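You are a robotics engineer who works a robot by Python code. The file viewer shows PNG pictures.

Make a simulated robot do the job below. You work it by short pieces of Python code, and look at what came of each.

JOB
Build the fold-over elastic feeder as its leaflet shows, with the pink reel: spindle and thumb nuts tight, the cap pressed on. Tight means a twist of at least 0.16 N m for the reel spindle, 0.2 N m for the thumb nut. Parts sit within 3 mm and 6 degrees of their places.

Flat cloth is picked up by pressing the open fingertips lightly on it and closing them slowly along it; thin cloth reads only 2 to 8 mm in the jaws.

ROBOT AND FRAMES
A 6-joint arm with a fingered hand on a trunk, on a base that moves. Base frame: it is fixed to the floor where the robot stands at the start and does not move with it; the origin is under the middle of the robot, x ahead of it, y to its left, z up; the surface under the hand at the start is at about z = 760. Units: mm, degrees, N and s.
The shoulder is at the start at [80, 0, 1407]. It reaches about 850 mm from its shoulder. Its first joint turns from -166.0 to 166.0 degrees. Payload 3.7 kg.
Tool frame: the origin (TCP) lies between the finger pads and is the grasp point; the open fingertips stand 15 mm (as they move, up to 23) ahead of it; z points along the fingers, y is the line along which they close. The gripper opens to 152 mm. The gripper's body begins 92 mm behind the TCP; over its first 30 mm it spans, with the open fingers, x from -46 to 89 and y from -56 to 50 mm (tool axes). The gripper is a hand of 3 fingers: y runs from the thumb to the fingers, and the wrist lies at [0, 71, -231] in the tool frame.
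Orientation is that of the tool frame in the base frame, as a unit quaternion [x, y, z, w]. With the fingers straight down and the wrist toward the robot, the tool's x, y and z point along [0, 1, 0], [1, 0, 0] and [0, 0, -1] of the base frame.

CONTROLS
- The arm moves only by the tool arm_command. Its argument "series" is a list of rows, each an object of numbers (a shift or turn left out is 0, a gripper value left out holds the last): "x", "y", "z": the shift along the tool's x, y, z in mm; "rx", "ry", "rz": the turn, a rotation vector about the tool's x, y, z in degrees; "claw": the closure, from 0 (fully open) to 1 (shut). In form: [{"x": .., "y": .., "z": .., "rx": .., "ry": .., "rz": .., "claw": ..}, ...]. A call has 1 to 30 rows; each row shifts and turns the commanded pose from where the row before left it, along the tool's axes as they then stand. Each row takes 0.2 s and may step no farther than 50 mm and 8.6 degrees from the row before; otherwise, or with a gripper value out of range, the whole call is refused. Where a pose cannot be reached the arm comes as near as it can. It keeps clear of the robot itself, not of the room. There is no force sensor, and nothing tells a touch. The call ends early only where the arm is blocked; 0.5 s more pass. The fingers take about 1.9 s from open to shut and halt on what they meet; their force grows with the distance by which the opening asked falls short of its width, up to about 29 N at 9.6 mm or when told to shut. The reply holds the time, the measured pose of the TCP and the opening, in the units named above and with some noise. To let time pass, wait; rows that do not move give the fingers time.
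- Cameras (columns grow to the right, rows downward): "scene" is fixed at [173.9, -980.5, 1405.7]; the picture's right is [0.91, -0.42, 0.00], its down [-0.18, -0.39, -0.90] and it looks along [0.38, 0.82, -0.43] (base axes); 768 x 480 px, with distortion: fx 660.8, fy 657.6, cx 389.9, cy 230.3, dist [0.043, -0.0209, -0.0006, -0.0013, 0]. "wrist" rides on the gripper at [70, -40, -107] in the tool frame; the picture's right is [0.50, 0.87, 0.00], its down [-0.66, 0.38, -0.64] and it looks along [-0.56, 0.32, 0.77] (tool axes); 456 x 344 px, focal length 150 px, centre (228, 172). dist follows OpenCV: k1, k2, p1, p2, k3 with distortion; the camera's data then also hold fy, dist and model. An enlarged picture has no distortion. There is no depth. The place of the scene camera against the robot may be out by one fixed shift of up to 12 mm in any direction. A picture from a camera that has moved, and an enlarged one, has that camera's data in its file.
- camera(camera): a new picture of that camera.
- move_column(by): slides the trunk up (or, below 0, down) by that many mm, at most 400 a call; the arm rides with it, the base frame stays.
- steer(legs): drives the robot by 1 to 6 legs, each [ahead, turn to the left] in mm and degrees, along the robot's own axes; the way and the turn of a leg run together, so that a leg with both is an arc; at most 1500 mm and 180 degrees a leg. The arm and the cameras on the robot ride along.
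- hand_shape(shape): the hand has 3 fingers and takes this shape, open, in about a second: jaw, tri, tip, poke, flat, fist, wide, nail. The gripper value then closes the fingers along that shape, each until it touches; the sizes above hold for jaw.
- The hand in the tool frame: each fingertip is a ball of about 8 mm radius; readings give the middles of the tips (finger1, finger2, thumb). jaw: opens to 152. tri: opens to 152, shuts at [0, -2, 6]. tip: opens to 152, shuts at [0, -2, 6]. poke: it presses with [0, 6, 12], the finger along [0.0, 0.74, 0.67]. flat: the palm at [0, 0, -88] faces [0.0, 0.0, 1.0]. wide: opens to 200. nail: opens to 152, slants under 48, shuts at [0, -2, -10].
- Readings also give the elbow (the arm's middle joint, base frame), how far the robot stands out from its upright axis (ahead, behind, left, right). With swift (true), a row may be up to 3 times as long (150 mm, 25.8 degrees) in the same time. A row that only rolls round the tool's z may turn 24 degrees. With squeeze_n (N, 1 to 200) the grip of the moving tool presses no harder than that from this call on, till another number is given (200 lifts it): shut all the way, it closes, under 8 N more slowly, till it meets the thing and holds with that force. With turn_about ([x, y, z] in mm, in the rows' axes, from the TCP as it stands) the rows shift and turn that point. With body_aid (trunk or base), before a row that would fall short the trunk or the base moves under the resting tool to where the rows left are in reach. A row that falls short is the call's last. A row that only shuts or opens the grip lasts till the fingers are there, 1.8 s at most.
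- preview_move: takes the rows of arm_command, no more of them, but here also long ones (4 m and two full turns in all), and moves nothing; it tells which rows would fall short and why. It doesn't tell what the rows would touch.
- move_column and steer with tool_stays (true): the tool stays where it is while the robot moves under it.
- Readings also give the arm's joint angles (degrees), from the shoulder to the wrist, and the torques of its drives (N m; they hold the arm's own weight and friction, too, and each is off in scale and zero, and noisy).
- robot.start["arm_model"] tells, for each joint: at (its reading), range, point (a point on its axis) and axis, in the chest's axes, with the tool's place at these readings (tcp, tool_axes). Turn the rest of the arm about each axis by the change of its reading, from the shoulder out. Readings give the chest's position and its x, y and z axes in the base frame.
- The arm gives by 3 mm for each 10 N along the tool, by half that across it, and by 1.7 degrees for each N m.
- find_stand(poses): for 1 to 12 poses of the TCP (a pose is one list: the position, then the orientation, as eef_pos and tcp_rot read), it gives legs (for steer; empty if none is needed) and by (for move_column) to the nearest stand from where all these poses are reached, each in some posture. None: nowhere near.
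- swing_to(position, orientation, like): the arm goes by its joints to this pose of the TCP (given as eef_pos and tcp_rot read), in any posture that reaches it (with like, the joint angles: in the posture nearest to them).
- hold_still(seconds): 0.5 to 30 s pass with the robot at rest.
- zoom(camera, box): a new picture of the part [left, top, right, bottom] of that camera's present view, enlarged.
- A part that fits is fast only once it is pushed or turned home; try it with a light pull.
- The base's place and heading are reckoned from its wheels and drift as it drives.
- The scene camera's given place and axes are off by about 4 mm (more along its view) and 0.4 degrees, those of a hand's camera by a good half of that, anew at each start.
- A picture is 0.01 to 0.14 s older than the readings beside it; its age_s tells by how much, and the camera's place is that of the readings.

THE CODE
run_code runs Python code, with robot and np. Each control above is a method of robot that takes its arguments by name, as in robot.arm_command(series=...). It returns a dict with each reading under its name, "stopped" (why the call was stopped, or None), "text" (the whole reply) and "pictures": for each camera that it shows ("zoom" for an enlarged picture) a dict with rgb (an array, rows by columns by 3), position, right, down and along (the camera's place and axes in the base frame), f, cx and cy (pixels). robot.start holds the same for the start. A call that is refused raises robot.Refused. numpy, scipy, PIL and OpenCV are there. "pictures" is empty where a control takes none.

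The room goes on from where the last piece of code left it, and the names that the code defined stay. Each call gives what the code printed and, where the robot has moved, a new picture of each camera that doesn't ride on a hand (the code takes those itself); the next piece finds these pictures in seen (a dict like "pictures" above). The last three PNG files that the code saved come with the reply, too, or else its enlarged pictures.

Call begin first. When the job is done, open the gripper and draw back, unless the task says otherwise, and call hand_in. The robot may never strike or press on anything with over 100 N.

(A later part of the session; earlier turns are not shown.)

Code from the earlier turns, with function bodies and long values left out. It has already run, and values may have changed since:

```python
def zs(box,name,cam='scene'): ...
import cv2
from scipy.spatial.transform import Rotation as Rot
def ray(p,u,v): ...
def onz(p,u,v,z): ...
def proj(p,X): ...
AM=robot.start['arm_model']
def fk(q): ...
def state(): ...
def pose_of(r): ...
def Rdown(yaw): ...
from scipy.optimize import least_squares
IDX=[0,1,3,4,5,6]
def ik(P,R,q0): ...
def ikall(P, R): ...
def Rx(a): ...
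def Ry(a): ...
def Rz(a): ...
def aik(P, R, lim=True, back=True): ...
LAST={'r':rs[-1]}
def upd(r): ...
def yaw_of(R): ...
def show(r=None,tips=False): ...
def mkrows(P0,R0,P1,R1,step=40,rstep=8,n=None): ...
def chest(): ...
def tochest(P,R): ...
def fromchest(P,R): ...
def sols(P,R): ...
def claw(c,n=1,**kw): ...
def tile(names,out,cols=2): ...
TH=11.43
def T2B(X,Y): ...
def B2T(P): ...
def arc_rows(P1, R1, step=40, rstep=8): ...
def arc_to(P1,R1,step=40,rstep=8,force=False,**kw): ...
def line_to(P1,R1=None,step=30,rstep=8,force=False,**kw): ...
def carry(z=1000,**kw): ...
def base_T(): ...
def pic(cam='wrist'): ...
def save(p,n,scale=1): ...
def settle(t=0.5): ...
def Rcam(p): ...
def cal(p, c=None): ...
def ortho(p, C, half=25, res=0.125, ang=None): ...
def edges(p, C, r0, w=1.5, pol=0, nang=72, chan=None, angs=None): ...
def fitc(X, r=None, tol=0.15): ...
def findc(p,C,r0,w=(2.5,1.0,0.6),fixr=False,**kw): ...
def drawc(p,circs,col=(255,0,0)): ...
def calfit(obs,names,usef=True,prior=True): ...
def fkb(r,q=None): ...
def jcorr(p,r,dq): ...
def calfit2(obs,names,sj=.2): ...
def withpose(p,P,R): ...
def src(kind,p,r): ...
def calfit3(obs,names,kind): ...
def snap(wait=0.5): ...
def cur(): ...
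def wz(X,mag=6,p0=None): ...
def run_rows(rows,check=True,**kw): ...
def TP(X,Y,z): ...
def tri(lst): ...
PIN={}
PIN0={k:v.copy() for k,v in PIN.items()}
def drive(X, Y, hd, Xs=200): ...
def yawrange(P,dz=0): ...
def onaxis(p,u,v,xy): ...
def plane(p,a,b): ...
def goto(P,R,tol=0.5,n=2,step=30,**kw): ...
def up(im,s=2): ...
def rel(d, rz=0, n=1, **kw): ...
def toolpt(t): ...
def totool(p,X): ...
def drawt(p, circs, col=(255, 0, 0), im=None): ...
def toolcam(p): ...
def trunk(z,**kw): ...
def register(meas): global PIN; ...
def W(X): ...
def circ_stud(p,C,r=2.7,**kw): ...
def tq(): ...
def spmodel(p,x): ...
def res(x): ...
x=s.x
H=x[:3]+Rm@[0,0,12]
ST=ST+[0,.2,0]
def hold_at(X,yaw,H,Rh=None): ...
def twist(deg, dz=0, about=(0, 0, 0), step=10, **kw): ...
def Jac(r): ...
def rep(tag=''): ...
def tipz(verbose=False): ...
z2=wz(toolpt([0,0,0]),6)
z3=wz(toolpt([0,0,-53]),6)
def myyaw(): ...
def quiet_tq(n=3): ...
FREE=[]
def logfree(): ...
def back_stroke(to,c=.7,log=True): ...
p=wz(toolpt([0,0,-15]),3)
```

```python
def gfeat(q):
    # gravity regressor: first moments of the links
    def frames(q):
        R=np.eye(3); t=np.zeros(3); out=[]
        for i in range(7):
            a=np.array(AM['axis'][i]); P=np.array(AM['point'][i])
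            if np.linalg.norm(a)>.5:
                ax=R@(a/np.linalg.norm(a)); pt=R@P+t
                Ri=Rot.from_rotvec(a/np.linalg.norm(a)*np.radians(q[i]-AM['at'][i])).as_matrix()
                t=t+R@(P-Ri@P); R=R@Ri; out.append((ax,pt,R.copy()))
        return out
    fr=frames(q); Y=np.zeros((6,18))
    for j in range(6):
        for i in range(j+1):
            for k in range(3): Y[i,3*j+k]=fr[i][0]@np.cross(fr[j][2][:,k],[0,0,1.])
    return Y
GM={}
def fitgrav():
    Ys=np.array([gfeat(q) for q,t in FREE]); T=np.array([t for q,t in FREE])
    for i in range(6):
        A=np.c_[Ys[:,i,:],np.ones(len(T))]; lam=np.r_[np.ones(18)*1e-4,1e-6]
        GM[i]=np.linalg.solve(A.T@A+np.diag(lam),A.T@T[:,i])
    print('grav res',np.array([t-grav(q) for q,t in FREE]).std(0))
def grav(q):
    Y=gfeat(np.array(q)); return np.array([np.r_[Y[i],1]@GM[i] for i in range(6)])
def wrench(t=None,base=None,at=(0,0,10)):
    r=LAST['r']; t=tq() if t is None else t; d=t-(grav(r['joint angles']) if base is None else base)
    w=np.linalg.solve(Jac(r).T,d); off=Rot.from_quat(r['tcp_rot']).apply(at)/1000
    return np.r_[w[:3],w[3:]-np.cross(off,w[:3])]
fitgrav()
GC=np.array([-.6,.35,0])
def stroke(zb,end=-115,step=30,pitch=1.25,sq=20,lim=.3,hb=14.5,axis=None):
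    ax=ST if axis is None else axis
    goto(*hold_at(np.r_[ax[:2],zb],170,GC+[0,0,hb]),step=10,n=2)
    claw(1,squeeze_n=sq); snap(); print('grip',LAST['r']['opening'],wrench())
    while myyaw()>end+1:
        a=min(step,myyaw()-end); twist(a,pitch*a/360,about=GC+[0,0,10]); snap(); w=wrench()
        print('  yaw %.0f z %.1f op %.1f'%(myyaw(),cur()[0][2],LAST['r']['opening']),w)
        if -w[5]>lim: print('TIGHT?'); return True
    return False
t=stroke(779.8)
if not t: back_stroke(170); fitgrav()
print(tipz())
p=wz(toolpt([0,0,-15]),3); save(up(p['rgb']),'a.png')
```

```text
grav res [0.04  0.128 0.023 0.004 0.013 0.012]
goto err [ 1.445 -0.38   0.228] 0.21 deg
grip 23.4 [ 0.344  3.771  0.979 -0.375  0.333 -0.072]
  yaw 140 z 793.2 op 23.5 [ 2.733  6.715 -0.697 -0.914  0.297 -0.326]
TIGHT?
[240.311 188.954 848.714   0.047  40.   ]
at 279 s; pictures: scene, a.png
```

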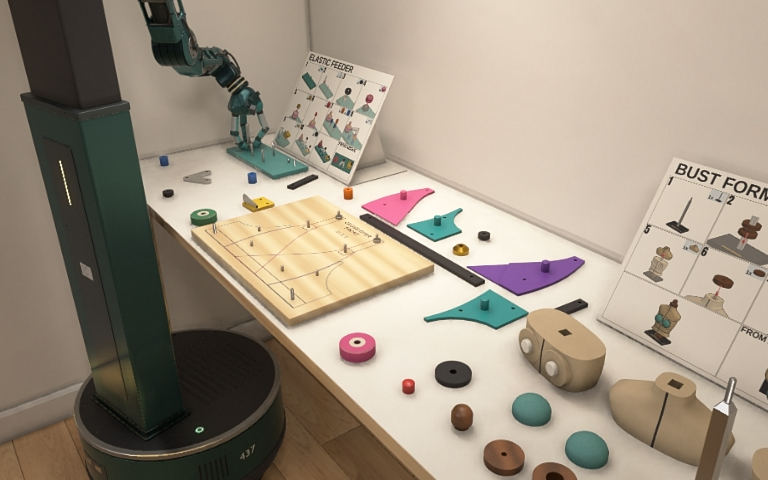

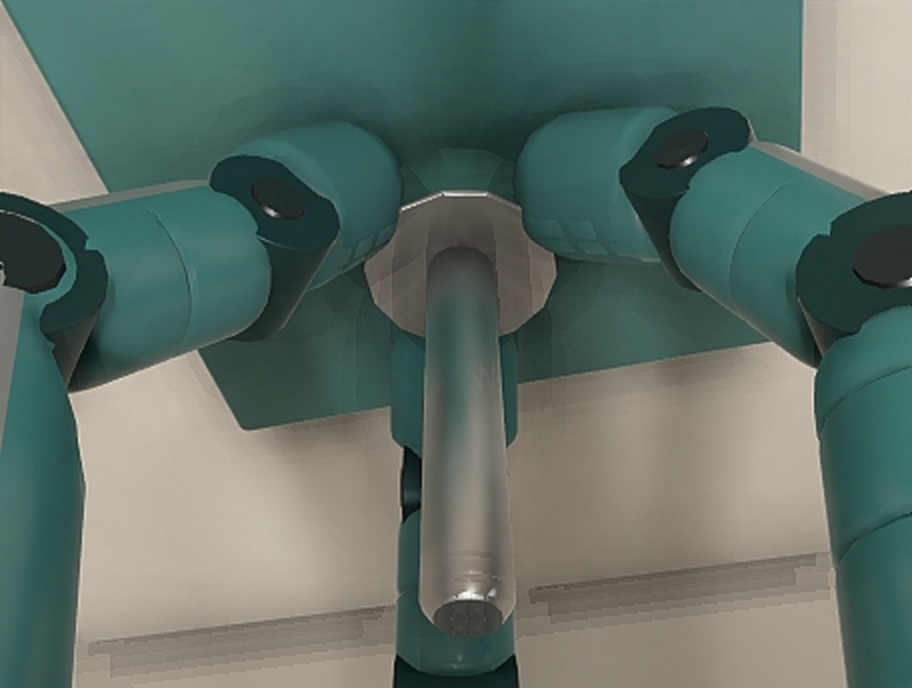

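```python
def w_of(q6,d,hd=0):
    q=np.zeros(7);q[IDX]=q6; r={'joint angles':q,'chest axes':Rz(hd).T}
    w=np.linalg.solve(Jac(r).T,d); return np.r_[w[:3],w[3:]-np.cross([0,0,-.015],w[:3])]
print(w_of([-2.5,43.9,43.5,-40.2,-88.4,-87.9],np.array([-1.48,11.98,2.36,-0.07,0.17,0.01])-[-1.34,15.0,3.08,-0.5,-0.05,-0.09]))
print(w_of([-31.6,4.5,78,-37,-62,-112],np.array([-1.37,3.64,1.21,0.15,0.23,0.07])-[-1.3,6.8,3.42,-0.45,0.2,-0.08]))
t0=quiet_tq(); print('now',t0,grav(LAST['r']['joint angles']),wrench(t0),toolpt(GC+[0,0,14.5])-ST)
D=[]
for d in ([0,-1,0],[0,-1,0],[-1,0,0],[-1,0,0],[1,0,0],[0,0,-1],[0,0,1]):
    rel(d); t=quiet_tq(2); print(d,t,wrench(t),toolpt(GC+[0,0,14.5])-ST)
```

```text
[-7.724 -0.174 -2.244  0.325 -2.107  0.607]
[-1.165 -0.671 -8.047  0.436 -0.452  0.134]
now [-1.787 11.64   4.247 -0.473  0.62   0.343] [-1.275  8.487  2.774 -0.51  -0.106 -0.037] [ 1.532  4.662  1.038 -0.354  0.107 -0.167] [ 1.026 -1.032 -5.869]
[0, -1, 0] [-1.435  9.855  3.74  -0.64   0.125  0.05 ] [ 0.201  0.751  2.552  0.063 -0.011  0.038] [ 1.386 -1.229 -5.819]
[0, -1, 0] [-1.41   9.895  3.685 -0.68   0.11   0.065] [ 0.421  1.101  2.179 -0.054 -0.021 -0.009] [ 1.39  -1.227 -5.818]
[-1, 0, 0] [-1.58   7.765  2.945 -0.265 -0.385 -0.23 ] [-2.396 -2.233  3.062  0.435  0.004  0.168] [ 0.912 -1.301 -5.269]
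[-1, 0, 0] [-1.695  7.845  2.945 -0.26  -0.39  -0.225] [-2.564 -1.827  2.973  0.335 -0.038  0.141] [ 0.914 -1.299 -5.268]
[1, 0, 0] [-1.695  7.815  3.005 -0.265 -0.38  -0.24 ] [-2.713 -2.2    3.355  0.436 -0.051  0.188] [ 0.916 -1.299 -5.268]
[0, 0, -1] [-1.47   8.935  3.355 -0.545 -0.13  -0.07 ] [-0.811 -0.392  2.613  0.131 -0.041  0.063] [ 1.269 -1.268 -5.54 ]
[0, 0, 1] [-1.34  9.04  3.4  -0.65 -0.13 -0.08] [-0.382 -0.464  2.725  0.105 -0.023  0.069] [ 1.194 -1.197 -5.604]
at 292 s; pictures: scene
```

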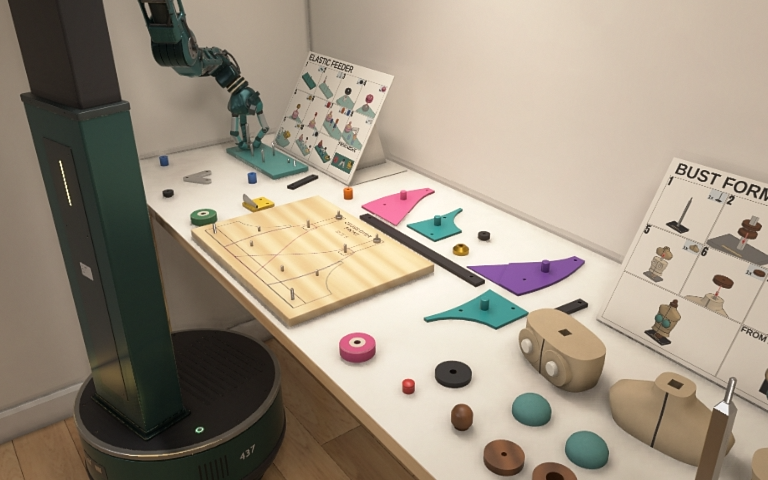

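```python
SIG=np.array([.15,.5,.15,.03,.03,.02])
def w4(r,d,at=(0,0,8),Rt=None):
    J=Jac(r); off=(Rot.from_quat(r['tcp_rot']).apply(at)/1000) if 'tcp_rot' in r else np.array([0,0,-.012])
    B=np.zeros((6,4)); B[:3,:3]=np.eye(3); B[3:,:3]=np.array([np.cross(off,e) for e in np.eye(3)]).T; B[5,3]=1
    A=(J.T@B)/SIG[:,None]; x,*_=np.linalg.lstsq(A,d/SIG,rcond=None); sd=np.sqrt(np.diag(np.linalg.inv(A.T@A)))
    return x,sd,(A@x-d/SIG)
def wrench(t=None,base=None):
    r=LAST['r']; t=tq() if t is None else t
    return w4(r,t-(grav(r['joint angles']) if base is None else base))[0]
g=grav(LAST['r']['joint angles'])
for t in ([-1.787,11.64,4.247,-0.473,0.62,0.343],[-1.435,9.855,3.74,-0.64,0.125,0.05],[-1.58,7.765,2.945,-0.265,-0.385,-0.23],[-1.47,8.935,3.355,-0.545,-0.13,-0.07]):
    print(*w4(LAST['r'],np.array(t)-g))
for q6,d in (([-2.5,43.9,43.5,-40.2,-88.4,-87.9],np.array([-1.48,11.98,2.36,-0.07,0.17,0.01])-[-1.34,15.0,3.08,-0.5,-0.05,-0.09]),([-31.6,4.5,78,-37,-62,-112],np.array([-1.37,3.64,1.21,0.15,0.23,0.07])-[-1.3,6.8,3.42,-0.45,0.2,-0.08])):
    q=np.zeros(7);q[IDX]=q6; print(*w4({'joint angles':q,'chest axes':np.eye(3)},d))
```

```text
[ 0.886  3.308  1.775 -0.061] [0.19  0.116 0.538 0.022] [ 0.243 -0.996  0.527  0.067  0.055 -0.023]
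[0.286 0.989 2.402 0.02 ] [0.19  0.116 0.538 0.022] [-0.094  0.009 -0.044 -0.028 -0.008  0.017]
[-2.124 -0.587  2.065  0.051] [0.19  0.116 0.538 0.022] [-1.298  0.629 -0.818 -0.381 -0.125  0.221]
[-0.572  0.111  2.335  0.023] [0.19  0.116 0.538 0.022] [-0.085  0.26  -0.147 -0.024 -0.016  0.01 ]
[ 0.902  0.395 -4.742 -0.012] [0.109 0.161 0.461 0.023] [-0.656  2.038 -1.617 -0.282  0.005  0.128]
[ 0.999  0.979 -9.14  -0.04 ] [0.23  0.115 0.588 0.024] [-0.54   1.506 -0.624 -0.153 -0.141  0.039]
at 292 s; pictures: none, as the robot has not moved
```

```python
def turn_on(end=-115,step=30,pitch=1.25,lim=.25,fz=-1.0,verbose=True):
    while myyaw()>end+1:
        a=min(step,myyaw()-end); twist(a,pitch*a/360,about=GC+[0,0,10]); snap(); w=wrench()
        if verbose: print('  yaw %.0f z %.1f op %.1f'%(myyaw(),cur()[0][2],LAST['r']['opening']),w)
        if -w[3]>lim: print('TIGHT?'); return True
        d=np.r_[np.where(np.abs(w[:2])>1.5,-np.clip(w[:2]*.3,-1,1),0), -np.clip((w[2]-fz)*.35,-1,1) if abs(w[2]-fz)>2 else 0]
        if np.abs(d).max()>0: rel(d)
    return False
def stroke(zb,end=-115,step=30,pitch=1.25,sq=20,lim=.25,hb=14.5,axis=None,start=170):
    ax=ST if axis is None else axis
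    goto(*hold_at(np.r_[ax[:2],zb],start,GC+[0,0,hb]),step=10,n=2)
    claw(1,squeeze_n=sq); snap(); print('grip',LAST['r']['opening'],wrench())
    return turn_on(end,step,pitch,lim)
t=turn_on()
if not t:
    back_stroke(170); fitgrav(); print(tipz())
    t=stroke(778.7,hb=15)
if not t: back_stroke(170); fitgrav()
print(tipz())
p=wz(toolpt([0,0,-15]),3); save(up(p['rgb']),'a.png')
```

```text
yaw 110 z 793.7 op 23.7 [ 0.575 -0.144  1.907  0.051]
  yaw 80 z 792.9 op 23.9 [ 0.359 -0.359 -1.049  0.074]
  yaw 50 z 792.7 op 23.8 [-0.547 -1.882 -0.603  0.094]
  yaw 20 z 792.5 op 23.8 [ 0.049 -0.718 -0.743  0.052]
  yaw -10 z 793.0 op 24.4 [ 1.595 -1.574 -0.829  0.049]
  yaw -40 z 793.2 op 24.2 [-0.866 -2.179  2.253 -0.004]
  yaw -70 z 792.0 op 24.3 [-0.146 -0.003 -1.853  0.063]
  yaw -100 z 792.9 op 23.8 [-2.307  0.808  0.226 -0.011]
  yaw -115 z 792.7 op 24.5 [-2.208  1.212  0.087 -0.001]
grav res [0.057 0.155 0.052 0.014 0.021 0.016]
[242.711 170.822 846.004   0.457  30.   ]
goto err [ 0.12  -1.114  0.149] 0.29 deg
grip 21.8 [-2.758  0.591  0.891  0.08 ]
  yaw 140 z 793.0 op 21.8 [-2.833  0.6    1.874  0.022]
  yaw 110 z 792.8 op 21.1 [ 0.987  1.904 -1.154 -0.027]
  yaw 80 z 792.9 op 22.0 [ 0.909  1.779 -0.363  0.023]
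  yaw 50 z 792.7 op 21.9 [ 3.773  0.453 -0.382 -0.008]
  yaw 20 z 792.8 op 21.8 [ 2.705 -0.788  0.576  0.028]
  yaw -10 z 792.1 op 21.8 [ 3.283 -2.399  0.25   0.011]
  yaw -40 z 792.4 op 21.7 [ 1.624 -3.376  0.859  0.004]
  yaw -70 z 791.9 op 21.6 [-0.535 -2.252  0.131 -0.022]
  yaw -100 z 792.4 op 21.7 [-2.098 -0.976 -0.268 -0.02 ]
  yaw -115 z 792.0 op 21.1 [-2.227 -0.451 -0.114  0.011]
grav res [0.071 0.205 0.058 0.016 0.023 0.016]
[243.706 170.499 848.323   1.616  33.   ]
at 380 s; pictures: scene, a.png
```

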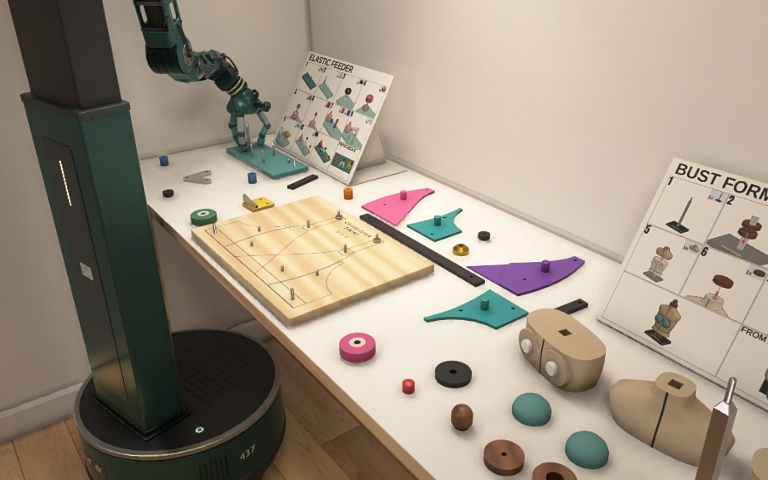

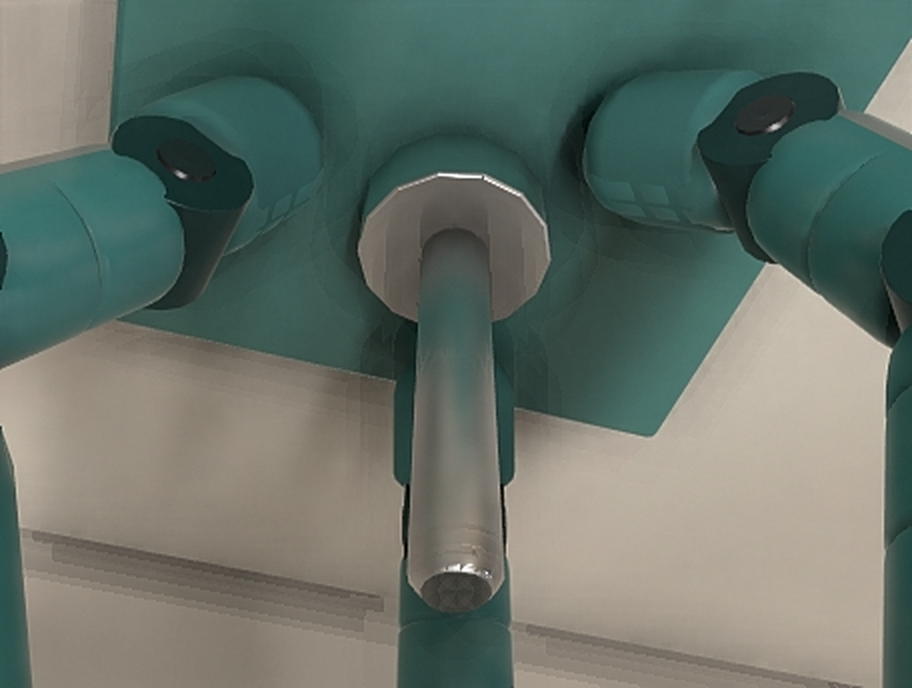

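```python
def tipz(verbose=False):
    z3=wz(np.r_[ST[:2],847],6); best=None
    for z in (843,845,847,849,851):
        f=findc(z3,np.r_[ST[:2],z],3.6,w=(1.2,.6),fixr=True,pol=1)
        if f and (best is None or f['n']>best['n']): best=f
    u,v=proj(z3,best['C'])[0]; Q,e=onaxis(z3,u,v,ST)
    if verbose: save(up(drawc(z3,[(best['C'],best['r'])])),'t.png')
    return np.array([u,v,Q[2],e,best['n'],best['r']])
def footz():
    z2=wz(np.r_[ST[:2],789],5); f=findc(z2,np.r_[ST[:2],789],14.3,w=(2,1,.6),fixr=True)
    u,v=proj(z2,f['C'])[0]; Q,e=onaxis(z2,u,v,ST); return np.array([Q[2],e,f['n'],f['r']]),drawc(z2,[(f['C'],f['r'])])
print(tipz(True)); a,im=footz(); print(a, cur()[0]); tile([up(im),'t.png'],'a.png')
zz=zs([225,115,285,165],'s.png')
```

```text
[228.486 173.807 847.305   0.107  50.      3.476]
[789.327   0.044  42.     14.331] [566.295 884.495 792.715]
at 380 s; pictures: t.png, a.png, s.png
```

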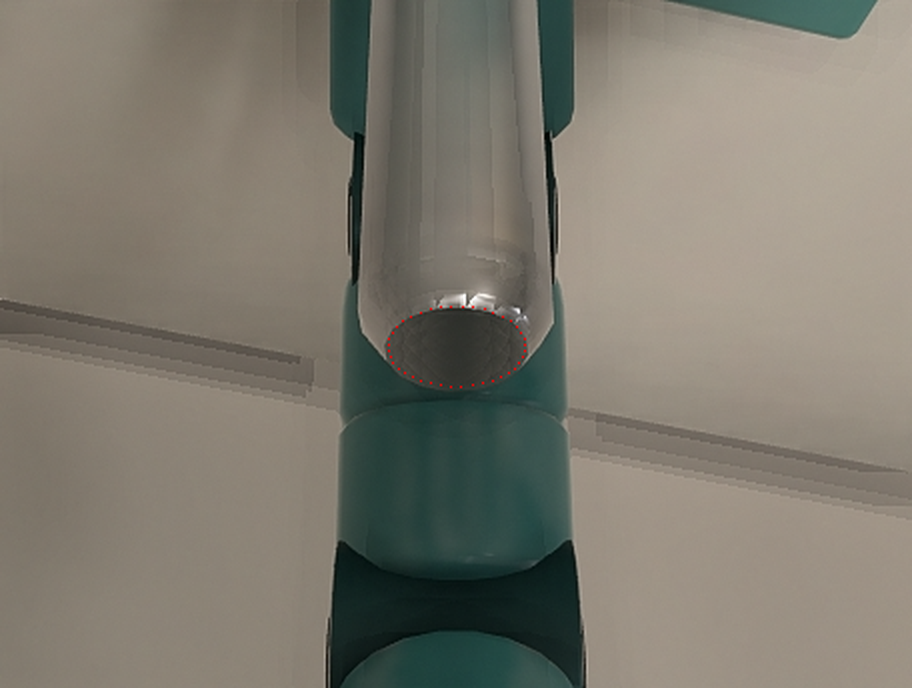

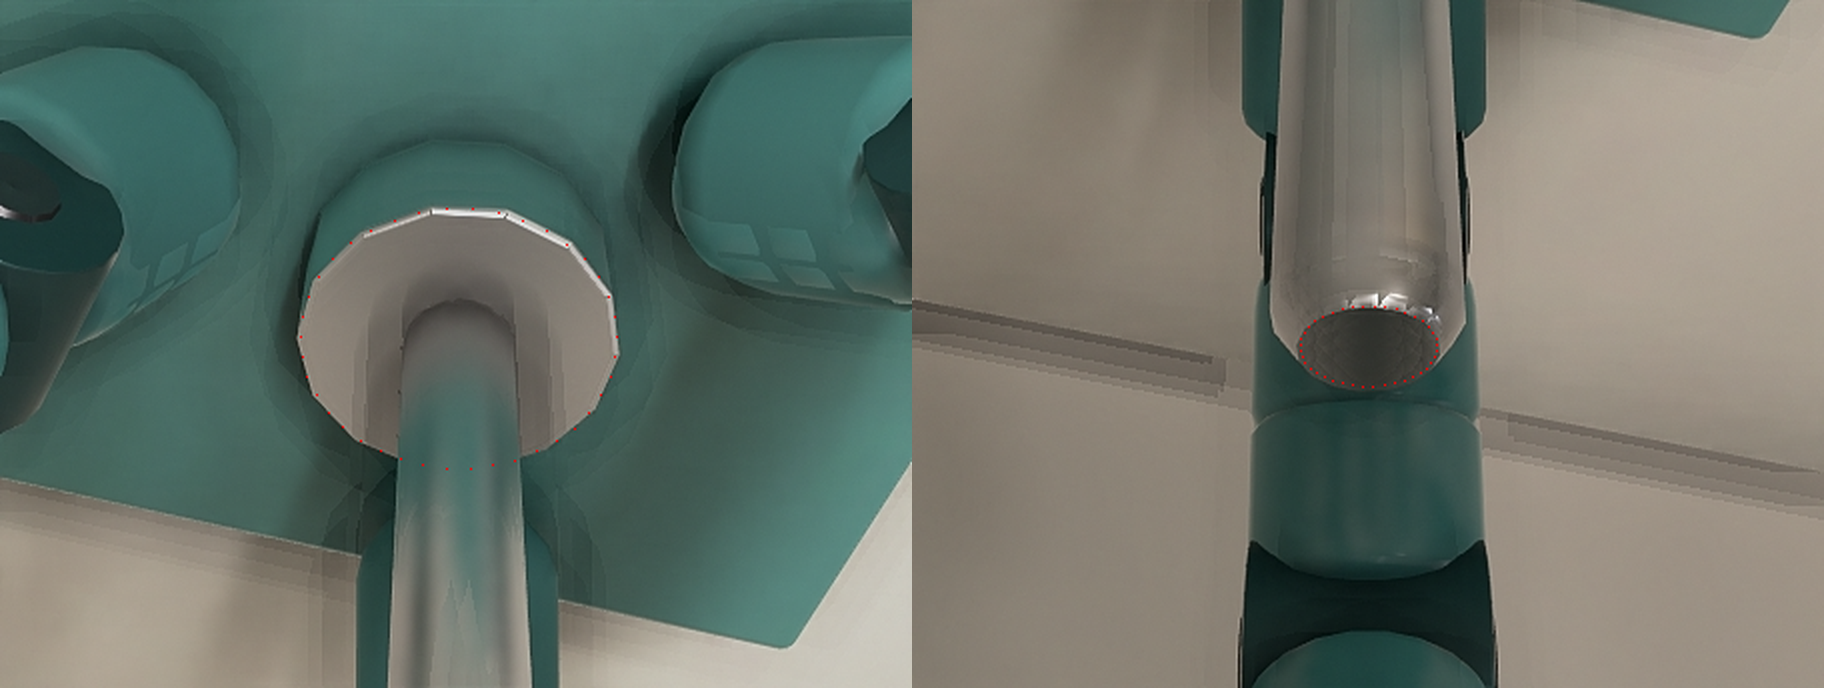

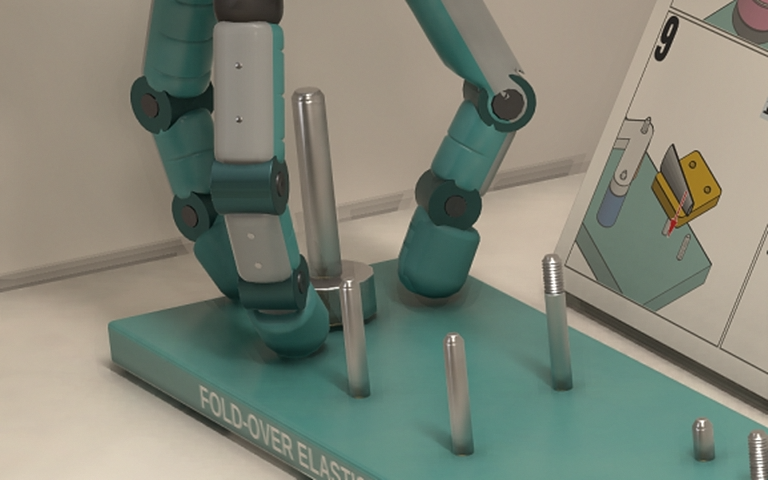

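```python
for k in range(3):
    t=stroke(777.3,hb=14.3,step=19 if k else 30,pitch=.5,lim=.22)
    if t: break
    back_stroke(170); fitgrav(); print(tipz(),footz()[0])
p=wz(toolpt([0,0,-15]),3); save(up(p['rgb']),'a.png')
```

```text
goto err [ 0.695  0.147 -0.126] 0.31 deg
grip 23.8 [-0.893  0.113  0.926 -0.004]
  yaw 140 z 791.5 op 24.1 [-0.512  0.485  2.059  0.018]
  yaw 110 z 790.7 op 24.1 [-1.342  1.568 -2.491 -0.049]
  yaw 80 z 791.3 op 24.2 [ 0.562  1.715 -0.688 -0.009]
  yaw 50 z 790.9 op 24.5 [ 1.852 -0.415 -0.472 -0.014]
  yaw 21 z 790.9 op 24.5 [ 0.508 -0.933 -2.16  -0.061]
  yaw -10 z 791.0 op 25.0 [-0.009 -1.832 -1.795 -0.043]
  yaw -40 z 790.9 op 24.8 [-0.646 -2.71   0.24  -0.069]
  yaw -70 z 791.2 op 24.7 [-1.112 -1.951  0.102 -0.018]
  yaw -100 z 791.2 op 24.5 [-2.369  1.237 -0.376 -0.07 ]
  yaw -115 z 791.2 op 24.5 [-0.412  2.46  -3.17  -0.027]
grav res [0.088 0.276 0.161 0.043 0.028 0.019]
[224.169 162.775 845.747   0.227  48.      3.549] [787.158   0.357  41.     14.204]
goto err [-0.098 -0.501  0.216] 0.37 deg
grip 24.7 [-0.798 -0.552  0.605  0.012]
  yaw 151 z 791.1 op 24.7 [-0.436  0.488  0.628  0.015]
  yaw 132 z 790.9 op 24.3 [-2.244  1.057  0.635 -0.004]
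  yaw 113 z 790.6 op 24.2 [-0.011 -0.365  0.316  0.039]
  yaw 94 z 791.1 op 24.2 [-1.289  2.226 -0.145 -0.032]
  yaw 75 z 791.2 op 24.3 [ 0.881  1.889 -0.04  -0.071]
  yaw 56 z 790.8 op 24.4 [ 2.597  1.371 -0.761 -0.063]
  yaw 37 z 790.7 op 24.7 [ 1.109  1.488  0.137 -0.061]
  yaw 18 z 790.9 op 24.4 [ 2.349  0.813 -0.532 -0.001]
  yaw -1 z 790.4 op 24.4 [0.089 0.332 2.688 0.018]
  yaw -20 z 790.7 op 24.3 [ 2.228 -2.33   0.726 -0.052]
  yaw -39 z 791.1 op 24.4 [ 0.742  0.027 -1.586 -0.03 ]
  yaw -57 z 791.1 op 24.3 [-0.564 -2.303  0.482 -0.036]
  yaw -76 z 790.7 op 24.4 [-0.52  -0.025 -2.474 -0.045]
  yaw -96 z 790.8 op 24.5 [-2.02   0.412 -1.949 -0.133]
  yaw -115 z 790.7 op 24.5 [-0.058  0.434 -3.692 -0.146]
grav res [0.095 0.417 0.191 0.043 0.039 0.024]
[235.24  154.161 845.27    0.776  49.      3.47 ] [787.242   0.784  42.     14.095]
goto err [ 0.291  0.383 -0.003] 0.24 deg
grip 24.5 [-0.757 -0.056 -1.297  0.006]
  yaw 151 z 790.9 op 24.5 [-1.599 -1.393 -0.705 -0.206]
  yaw 133 z 790.6 op 24.9 [ 0.349  0.022  0.798 -0.212]
  yaw 114 z 791.1 op 24.5 [-1.6    2.592 -0.725 -0.382]
TIGHT?
at 490 s; pictures: scene, a.png
```

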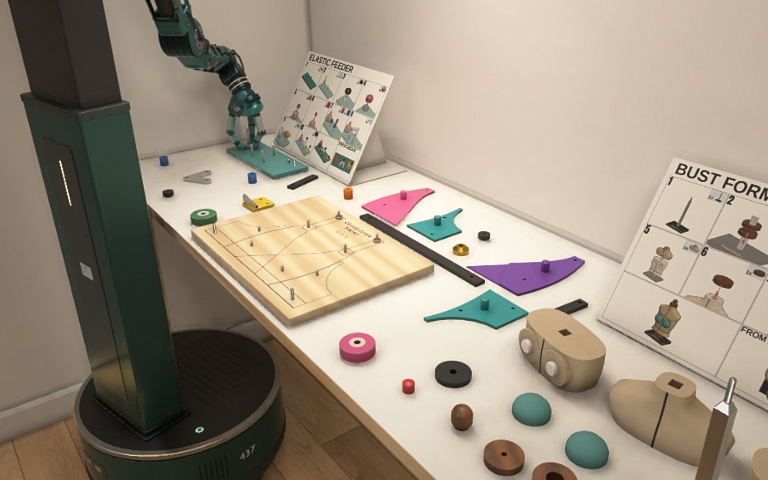

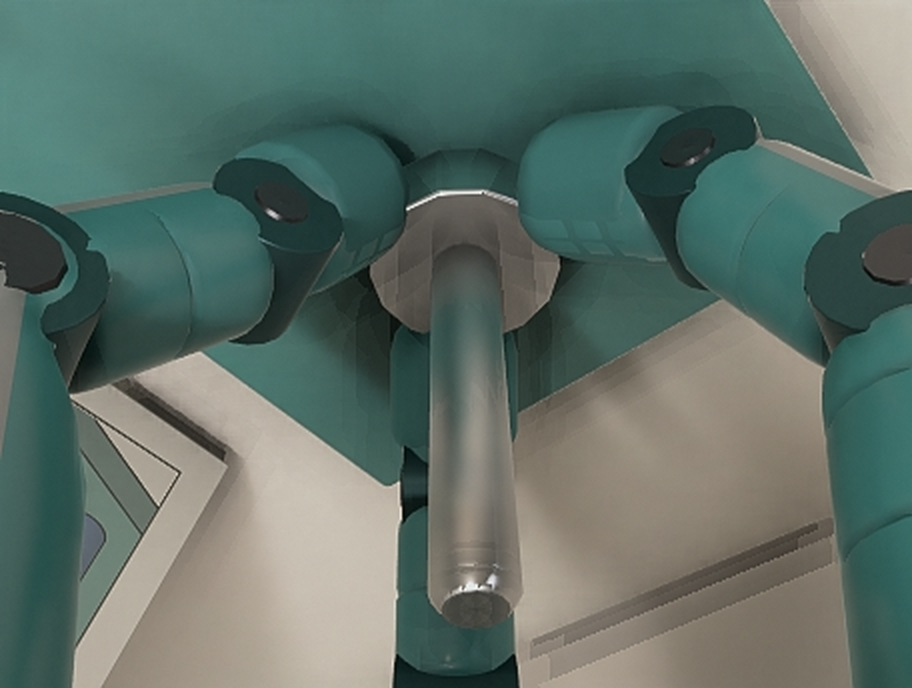

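```python
t1=quiet_tq(); claw(.7); rel([0,0,2.5]); t0=quiet_tq(); snap(); print('z',cur()[0][2],'held twist vs free baseline',wrench(t1,t0))
FREE[:]=FREE[:30]; fitgrav()
goto(*hold_at(np.r_[ST[:2],777.9],myyaw(),GC+[0,0,14.3]),step=10,n=2)
b0=quiet_tq()-grav(LAST['r']['joint angles']); print(b0)
def footang():
    z2=wz(np.r_[ST[:2],787.5],6); a=np.arange(0,360,1.); 
    return ortho(z2,np.r_[ST[:2],787.3],half=20,res=.1)
ims=[footang()]
claw(1,squeeze_n=24); snap(); print(LAST['r']['opening'],wrench(quiet_tq(2)-b0)); ims.append(footang())
for i in range(3):
    twist(5,0,about=GC+[0,0,10]); t=quiet_tq(2); w=wrench(t-b0); print('yaw %.1f z %.1f'%(myyaw(),cur()[0][2]),LAST['r']['opening'],w); ims.append(footang())
    if -w[3]>.42: break
tile(ims,'a.png',3)
```

```text
z 792.410534322324 held twist vs free baseline [-1.799  2.552 -1.107 -0.456]
grav res [0.071 0.205 0.058 0.016 0.023 0.016]
goto err [-0.657  0.041  1.123] 0.29 deg
[-0.033 -0.29   0.081 -0.033  0.011 -0.036]
24.8 [-0.398 -0.619  1.258  0.049]
yaw 108.3 z 792.6 24.8 [-0.822 -1.978  1.835 -0.208]
yaw 103.5 z 792.4 24.8 [-1.121 -1.641  2.215 -0.276]
yaw 98.3 z 792.4 24.2 [ 1.762 -1.859  1.266 -0.242]
at 507 s; pictures: scene, a.png
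```

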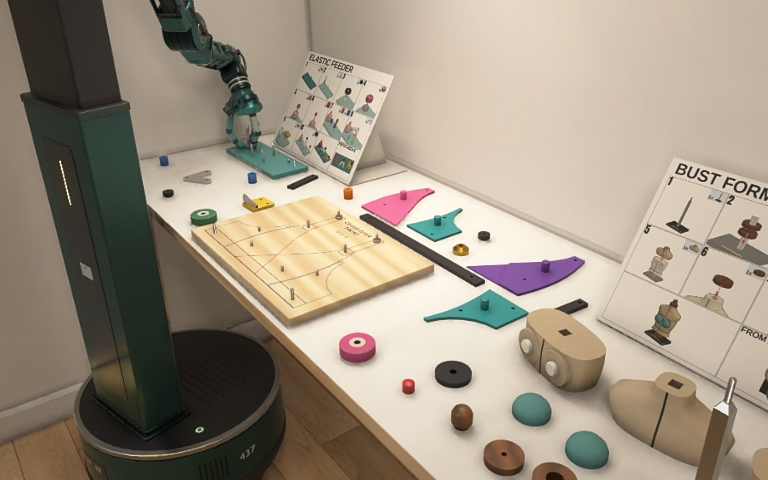

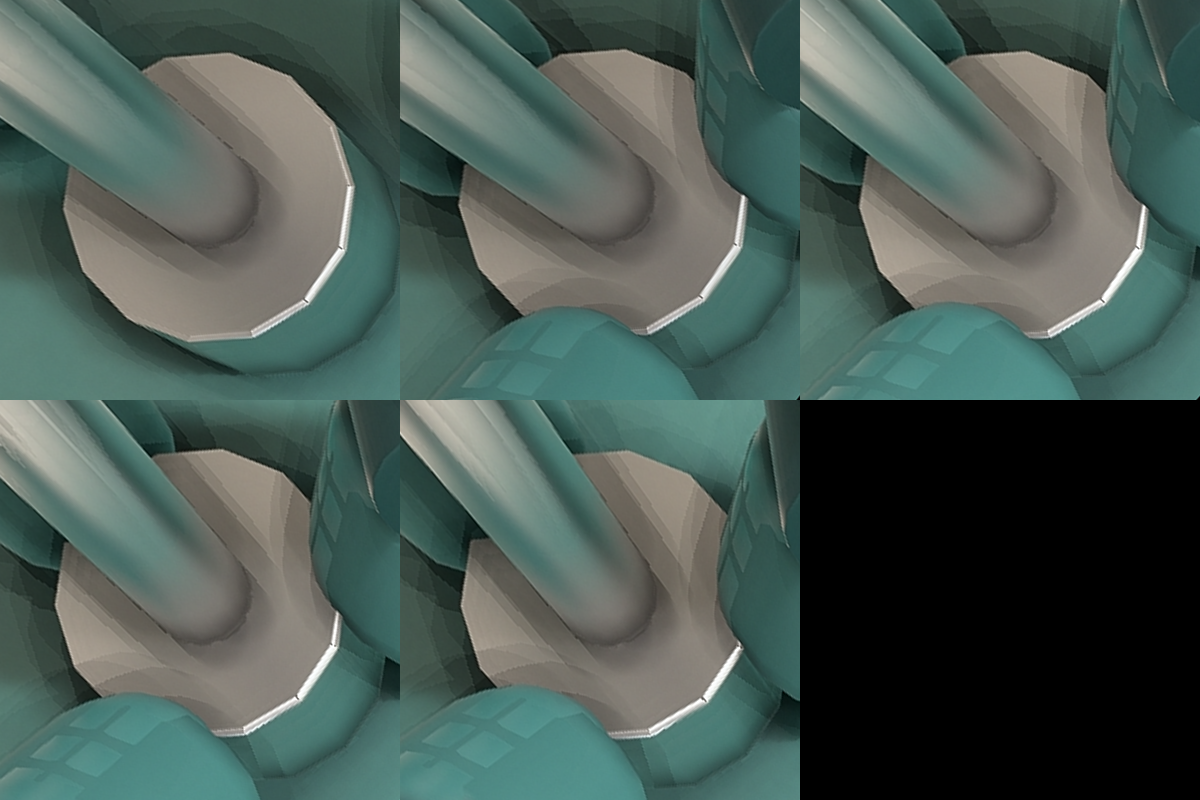

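```python
claw(.65); snap(); rel([0,0,25],n=3); line_to(np.r_[ST[:2],880],TH+125,step=15); snap()
print(tipz())
PIN0['tip']=np.r_[PIN0['stud'][:2],845.3]; PIN['tip']=np.r_[PIN['stud'][:2],845.3]
arc_to(TP(690,600,940),TH+135); trunk(1465)
carry(z=985)
drive(150,-330,0,Xs=150); show()
arc_to(TP(520,-389,900),TH+120); p0=snap(); show(); save(up(p0['rgb']),'a.png')
```

```text
[230.005 169.338 845.652   0.122  49.      3.347]
base [ 151.336 -349.522    0.67 ]
t 529.3 P [ 520.2 -538.5  984.3] yaw 82.0 zax [-0.008 -0.001 -1.   ] open 53.4 q [49.0, 1.7, 116.7, -34.9, -95.5, -129.5] base [217.6, -312.6, 12.1] chz 1461.4
t 531.8 P [ 585.5 -278.3  900.7] yaw 131.7 zax [ 0.002 -0.006 -1.   ] open 53.5 q [-3.6, -8.2, 108.6, -36.0, -82.0, -116.6] base [217.6, -312.6, 12.2] chz 1461.4
at 532 s; pictures: scene, a.png
```

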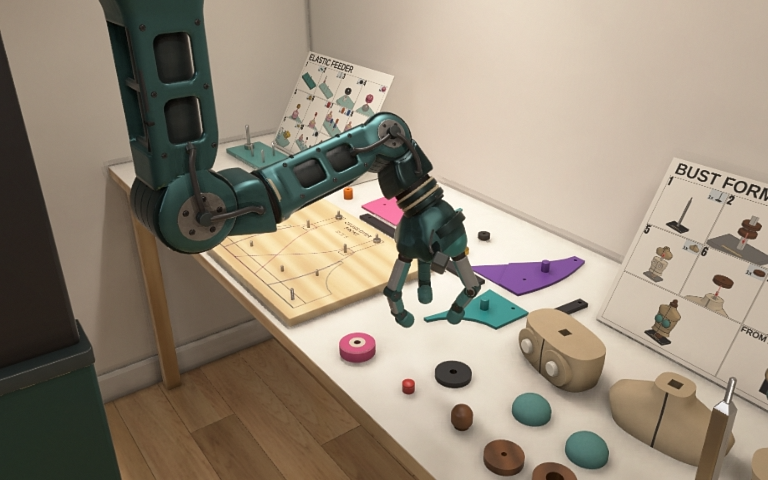

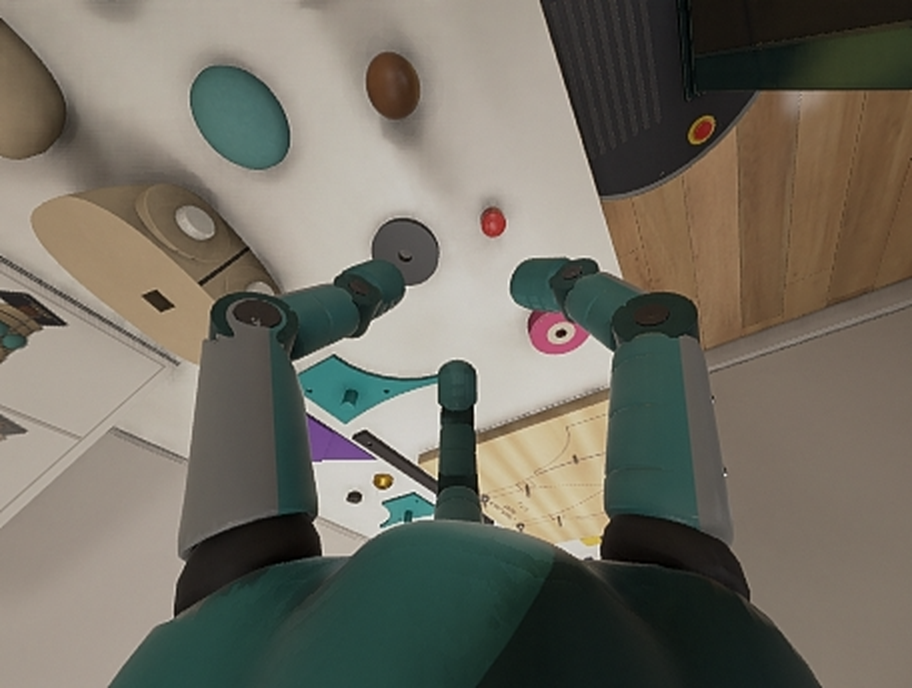

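```python
def mvc(ps,C,r0,w=(3,1.2,.6),**kw):
    C=np.array(C,float)
    for it in range(2):
        fs=[findc(p,C,r0,w=w if it==0 else (1,.5),fixr=it>0,**kw) for p in ps]
        X,e=tri([(p,*proj(p,f['C'])[0]) for p,f in zip(ps,fs)])
        rs=[f['r']*(p['position'][2]-X[2])/(p['position'][2]-C[2]) for p,f in zip(ps,fs)]
        C=X; r0=np.mean(rs)
    print('  circle',C,'T',B2T(C),'r',np.array(rs),'n',[f['n'] for f in fs],'e',e); return C,r0
D0=onz(p0,405/2,252/2,768); CP0=onz(p0,493/2,223/2,778); PK0=onz(p0,560/2,333/2,778); print(B2T(D0),B2T(CP0),B2T(PK0), B2T(onz(p0,393/2,85/2,790)))
claw(.3); b=B2T(D0)
V=[]
for dx,dy,z,yaw in ((0,35,835,150),(-10,0,835,85)):
    arc_to(TP(b[0]+dx,b[1]+dy,z),TH+yaw); snap(); V.append((wz(D0,3),wz(CP0,6),wz(PK0,4)))
tile([p['rgb'] for v in V for p in v],'a.png',3)
```

```text
[ 564.943 -393.43   768.   ] [ 491.35  -381.956  778.   ] [ 479.572 -256.119  778.   ] [ 506.593 -479.875  790.   ]
at 537 s; pictures: scene, a.png
```

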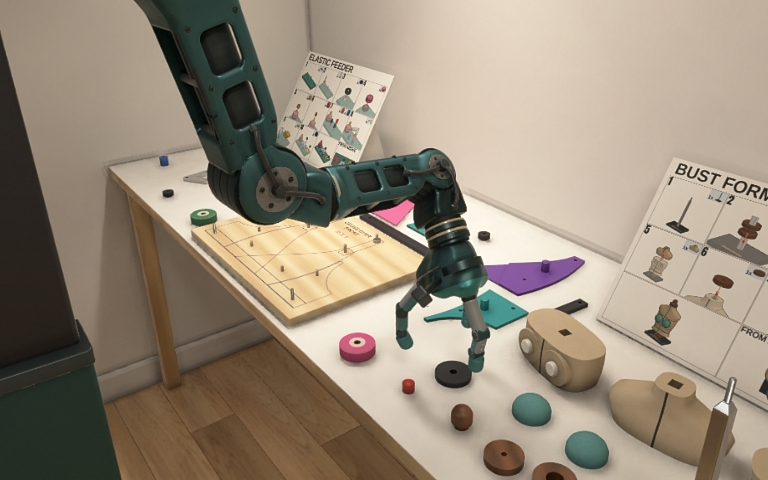

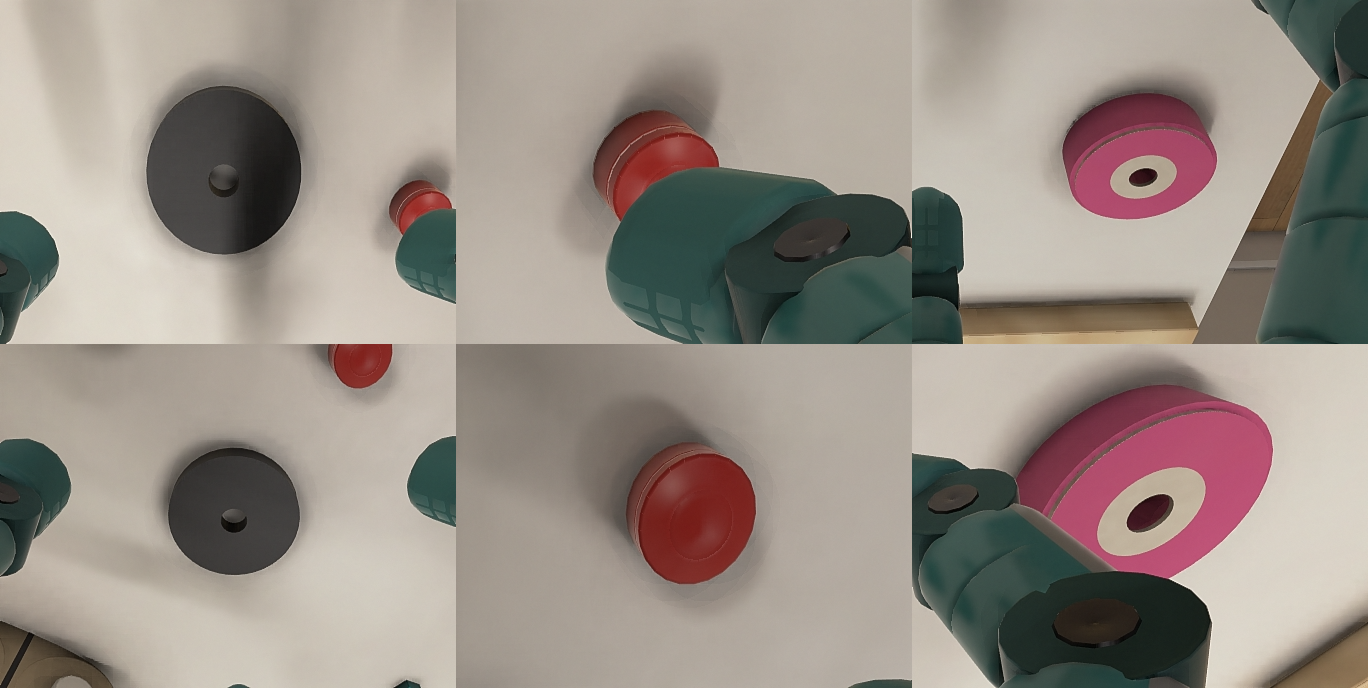

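```python
D1=onz(V[0][0],224,180,768)
DC,DR=mvc([v[0] for v in V],D1,28,w=(3,1.2,.6),pol=1)
DH,DHr=mvc([v[0] for v in V],DC,5.6,w=(1,.6))
PK,PKr=mvc([v[2] for v in V],tri([(V[0][2],232,177),(V[1][2],238,169)])[0],5.7,w=(1,.6),pol=1)
PK2,PKr2=mvc([v[2] for v in V],PK,13,w=(1.5,.6),pol=-1)
f=findc(V[0][2],PK,28,w=(3,1,.5),pol=1); print(f['C'],f['r'],f['n'])
f=findc(V[1][1],onz(V[1][1],241,175,776),10,w=(2,1,.5),pol=1); print(f['C'],f['r'],f['n'])
tile([drawc(v[0],[(DC,DR),(DH,DHr),(np.r_[DC[:2],759.7],DR)]) for v in V]+[drawc(v[2],[(PK,PKr),(PK,28),(np.r_[PK[:2],759.7],28)],(0,0,255)) for v in V],'a.png')
```

```text
circle [ 632.916 -269.507  767.208] T [ 566.956 -389.587  767.208] r [28.1   28.138] n [np.int64(67), np.int64(47)] e [0.04 0.04]
  circle [ 632.902 -269.553  767.227] T [ 566.932 -389.63   767.227] r [5.682 5.671] n [np.int64(66), np.int64(67)] e [0.048 0.048]
  circle [ 519.428 -154.595  778.577] T [ 478.49  -254.465  778.577] r [5.635 5.652] n [np.int64(71), np.int64(72)] e [0.071 0.071]
  circle [ 519.438 -154.624  778.64 ] T [ 478.494 -254.495  778.64 ] r [13.15  13.086] n [np.int64(68), np.int64(72)] e [0.077 0.077]
[ 520.295 -155.787  778.577] 28.67539988739843 43
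[ 556.711 -273.8    776.   ] 9.305745528116102 72
at 537 s; pictures: a.png
```

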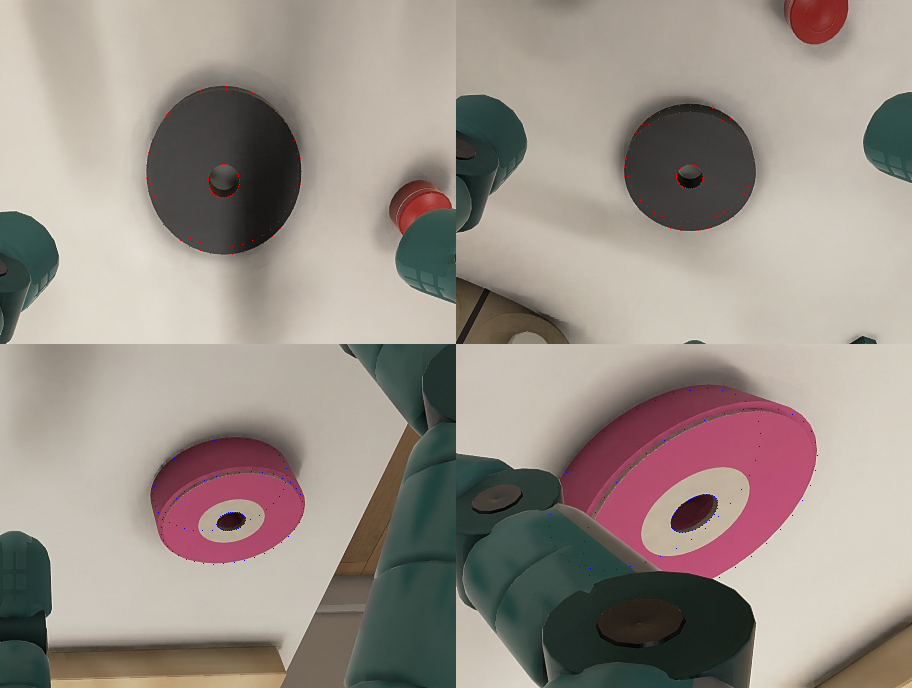

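```python
print('bust',B2T(onz(p0,280/2,300/2,790)),B2T(onz(p0,215/2,215/2,800)))
def base_now(n=2):
    t=quiet_tq(n); snap(0); return t-grav(LAST['r']['joint angles'])
def touch(maxn=8,f=1.5,dz=1.0,b0=None,H=None,ref=None,verbose=True):
    b0=base_now() if b0 is None else b0
    for i in range(maxn):
        rel([0,0,-dz]); snap(); w=wrench(tq()-b0)
        if verbose: print('   down',i,(cur()[0] if H is None else toolpt(H))-(0 if ref is None else ref),w)
        if w[2]<-f: return True,b0
    return False,b0
def cofw(op): return 1-op/152.
claw(cofw(74))
trunk(1420,tool_stays=True)
print(yawrange(np.r_[DC[:2],776]))
goto(np.r_[DC[:2],800],TH+95)
z=wz(DC,3); f=findc(z,DC,DHr,w=(1.5,.6)); print(f['C']-DC,f['r'],f['n']); DC[:2]=(DC[:2]+f['C'][:2])/2
goto(np.r_[DC[:2],778.5],TH+95,step=12)
hit,b0=touch(7)
z=wz(DC,2.5); save(up(drawc(z,[(DC,DR)])),'a.png')
```

```text
bust [ 672.699 -417.635  790.   ] [ 647.234 -485.323  800.   ]
[(-180, 165)]
goto err [-0.335 -0.284  0.501] 0.36 deg
[ 0.868 -0.136  0.   ] 5.687487558450967 67
goto err [ 0.512  0.667 -1.029] 0.37 deg
   down 0 [ 633.763 -269.141  777.771] [-0.102  0.083  0.14  -0.014]
   down 1 [ 633.684 -269.186  775.764] [-0.022  0.022 -0.073 -0.033]
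   down 2 [ 633.531 -269.022  775.439] [ 0.056 -0.216 -1.968 -0.006]
at 549 s; pictures: scene, a.png
```

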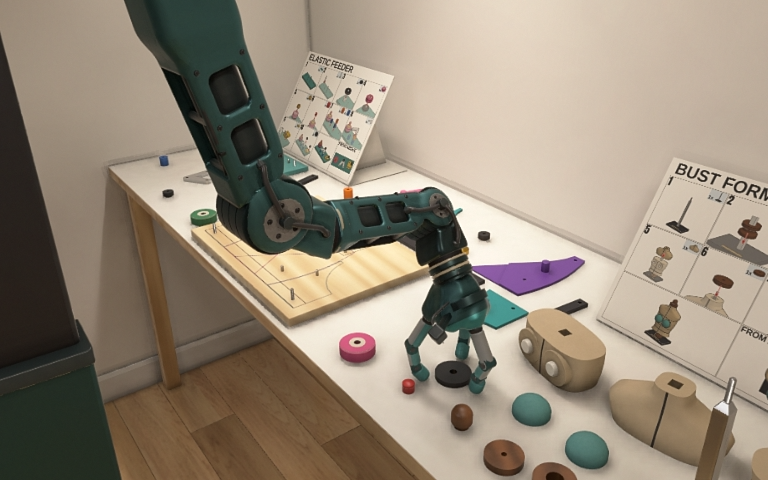

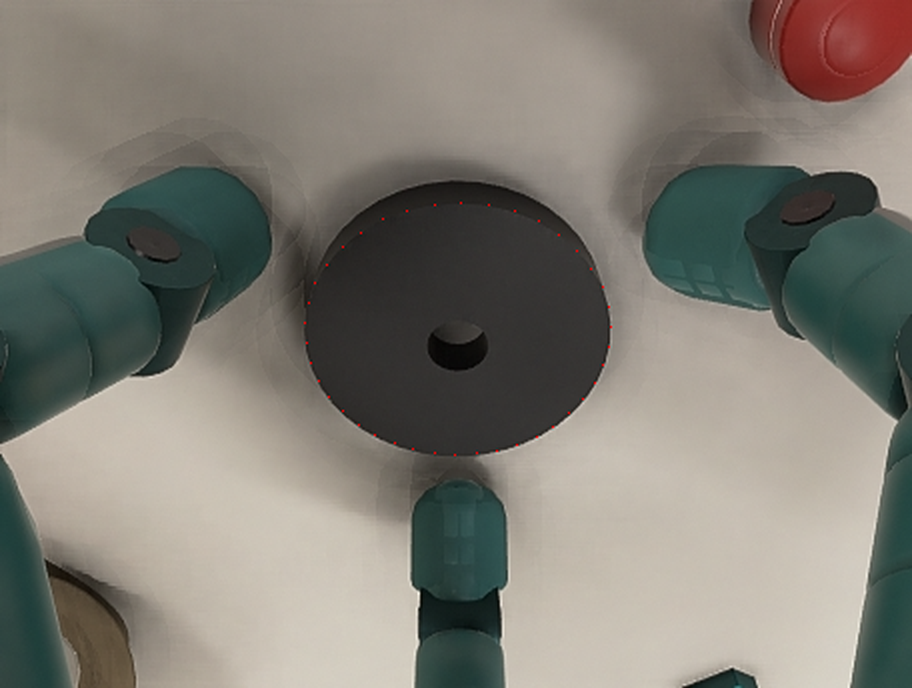

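```python
def fit3d(t,circs,x0,prior=None,pol=None,w=(1.2,.6,.4),angs=None):
    # pose (centre, tilt) of a round part from its concentric circles [(r,dz,pol)], camera t; tilt about x,y
    x=np.array(x0,float)
    for ww in w:
        Rm=Rot.from_rotvec(np.radians([x[3],x[4],0])).as_matrix()
        q=dict(t); q['position']=Rm.T@(t['position']-x[:3])
        for k in('right','down','along'): q[k]=Rm.T@t[k]
        E=[]
        for r,dz,pl in circs:
            X,U,m=edges(q,[0,0,dz],r,ww,pol=pl,nang=120); ok=m>np.percentile(m,60)*.15
            E.append((r,dz,np.array([ray(t,u,v)[1] for u,v in U[ok]])))
        def res(x):
            Rm=Rot.from_rotvec(np.radians([x[3],x[4],0])).as_matrix(); o=Rm.T@(t['position']-x[:3]); out=[]
            for r,dz,D in E:
                d=D@Rm; X=o+d*((dz-o[2])/d[:,2])[:,None]; out.append(np.hypot(X[:,0],X[:,1])-r)
            return np.concatenate(out)
        pr=(lambda x:np.r_[x[3:5]*.02]) if prior is None else prior
        s=least_squares(lambda x:np.r_[res(x),pr(x)],x,loss='cauchy',f_scale=.08); x=s.x
    e=res(x); return x,int((np.abs(e)<.12).sum()),len(e)
def draw3d(t,x,circs,col=(255,0,0),s=2):
    im=np.ascontiguousarray(up(t['rgb'],s)); Rm=Rot.from_rotvec(np.radians([x[3],x[4],0])).as_matrix(); a=np.linspace(0,2*np.pi,48,endpoint=False)
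    for r,dz,*_ in circs:
        for u,v in proj(t,x[:3]+np.stack([r*np.cos(a),r*np.sin(a),dz+0*a],1)@Rm.T)*s: cv2.circle(im,(int(u),int(v)),1,col,-1)
    return im
claw(1,squeeze_n=6); settle(1); print(LAST['r']['opening'],LAST['r']['fingertips'])
claw(1,squeeze_n=12); snap(); print(LAST['r']['opening'],LAST['r']['fingertips'])
rel([0,0,8],n=3); snap(); print(LAST['r']['opening'])
rel([0,0,20],n=3); snap(); show(tips=True)
t=toolcam(wz(toolpt([0,0,8]),4)); DCIRC=[(28.1,0,1),(5.68,0,0)]
x,n,N=fit3d(t,DCIRC,[0,0,8,0,0],w=(2,1,.5)); print(x,n,N); save(draw3d(t,x,DCIRC),'a.png')
zz=zs([400,310,510,400],'s.png')
```

```text
49.3 [[28.4, 16.7, 5.7], [-29.9, 18.1, 5.6], [-0.5, -30.9, 5.5]]
49.5 [[27.9, 16.2, 5.9], [-30.4, 17.1, 5.3], [0.0, -30.1, 6.0]]
49.5
t 555.3 P [ 635.7 -268.7  803.1] yaw 106.1 zax [-0.004  0.001 -1.   ] open 49.8 q [-3.8, 6.3, 80.0, -40.0, -87.3, -87.8] base [217.6, -312.6, 12.2] chz 1420.4
   tips [[27.9, 16.2, 5.9], [-30.4, 17.1, 5.3], [0.0, -30.1, 6.0]] tq [-1.31, 6.45, 0.8, 2.95, -0.51, -0.05, -0.08]
[-0.757  2.221  7.283  0.462 -0.292] 169 178
at 555 s; pictures: scene, a.png, s.png
```

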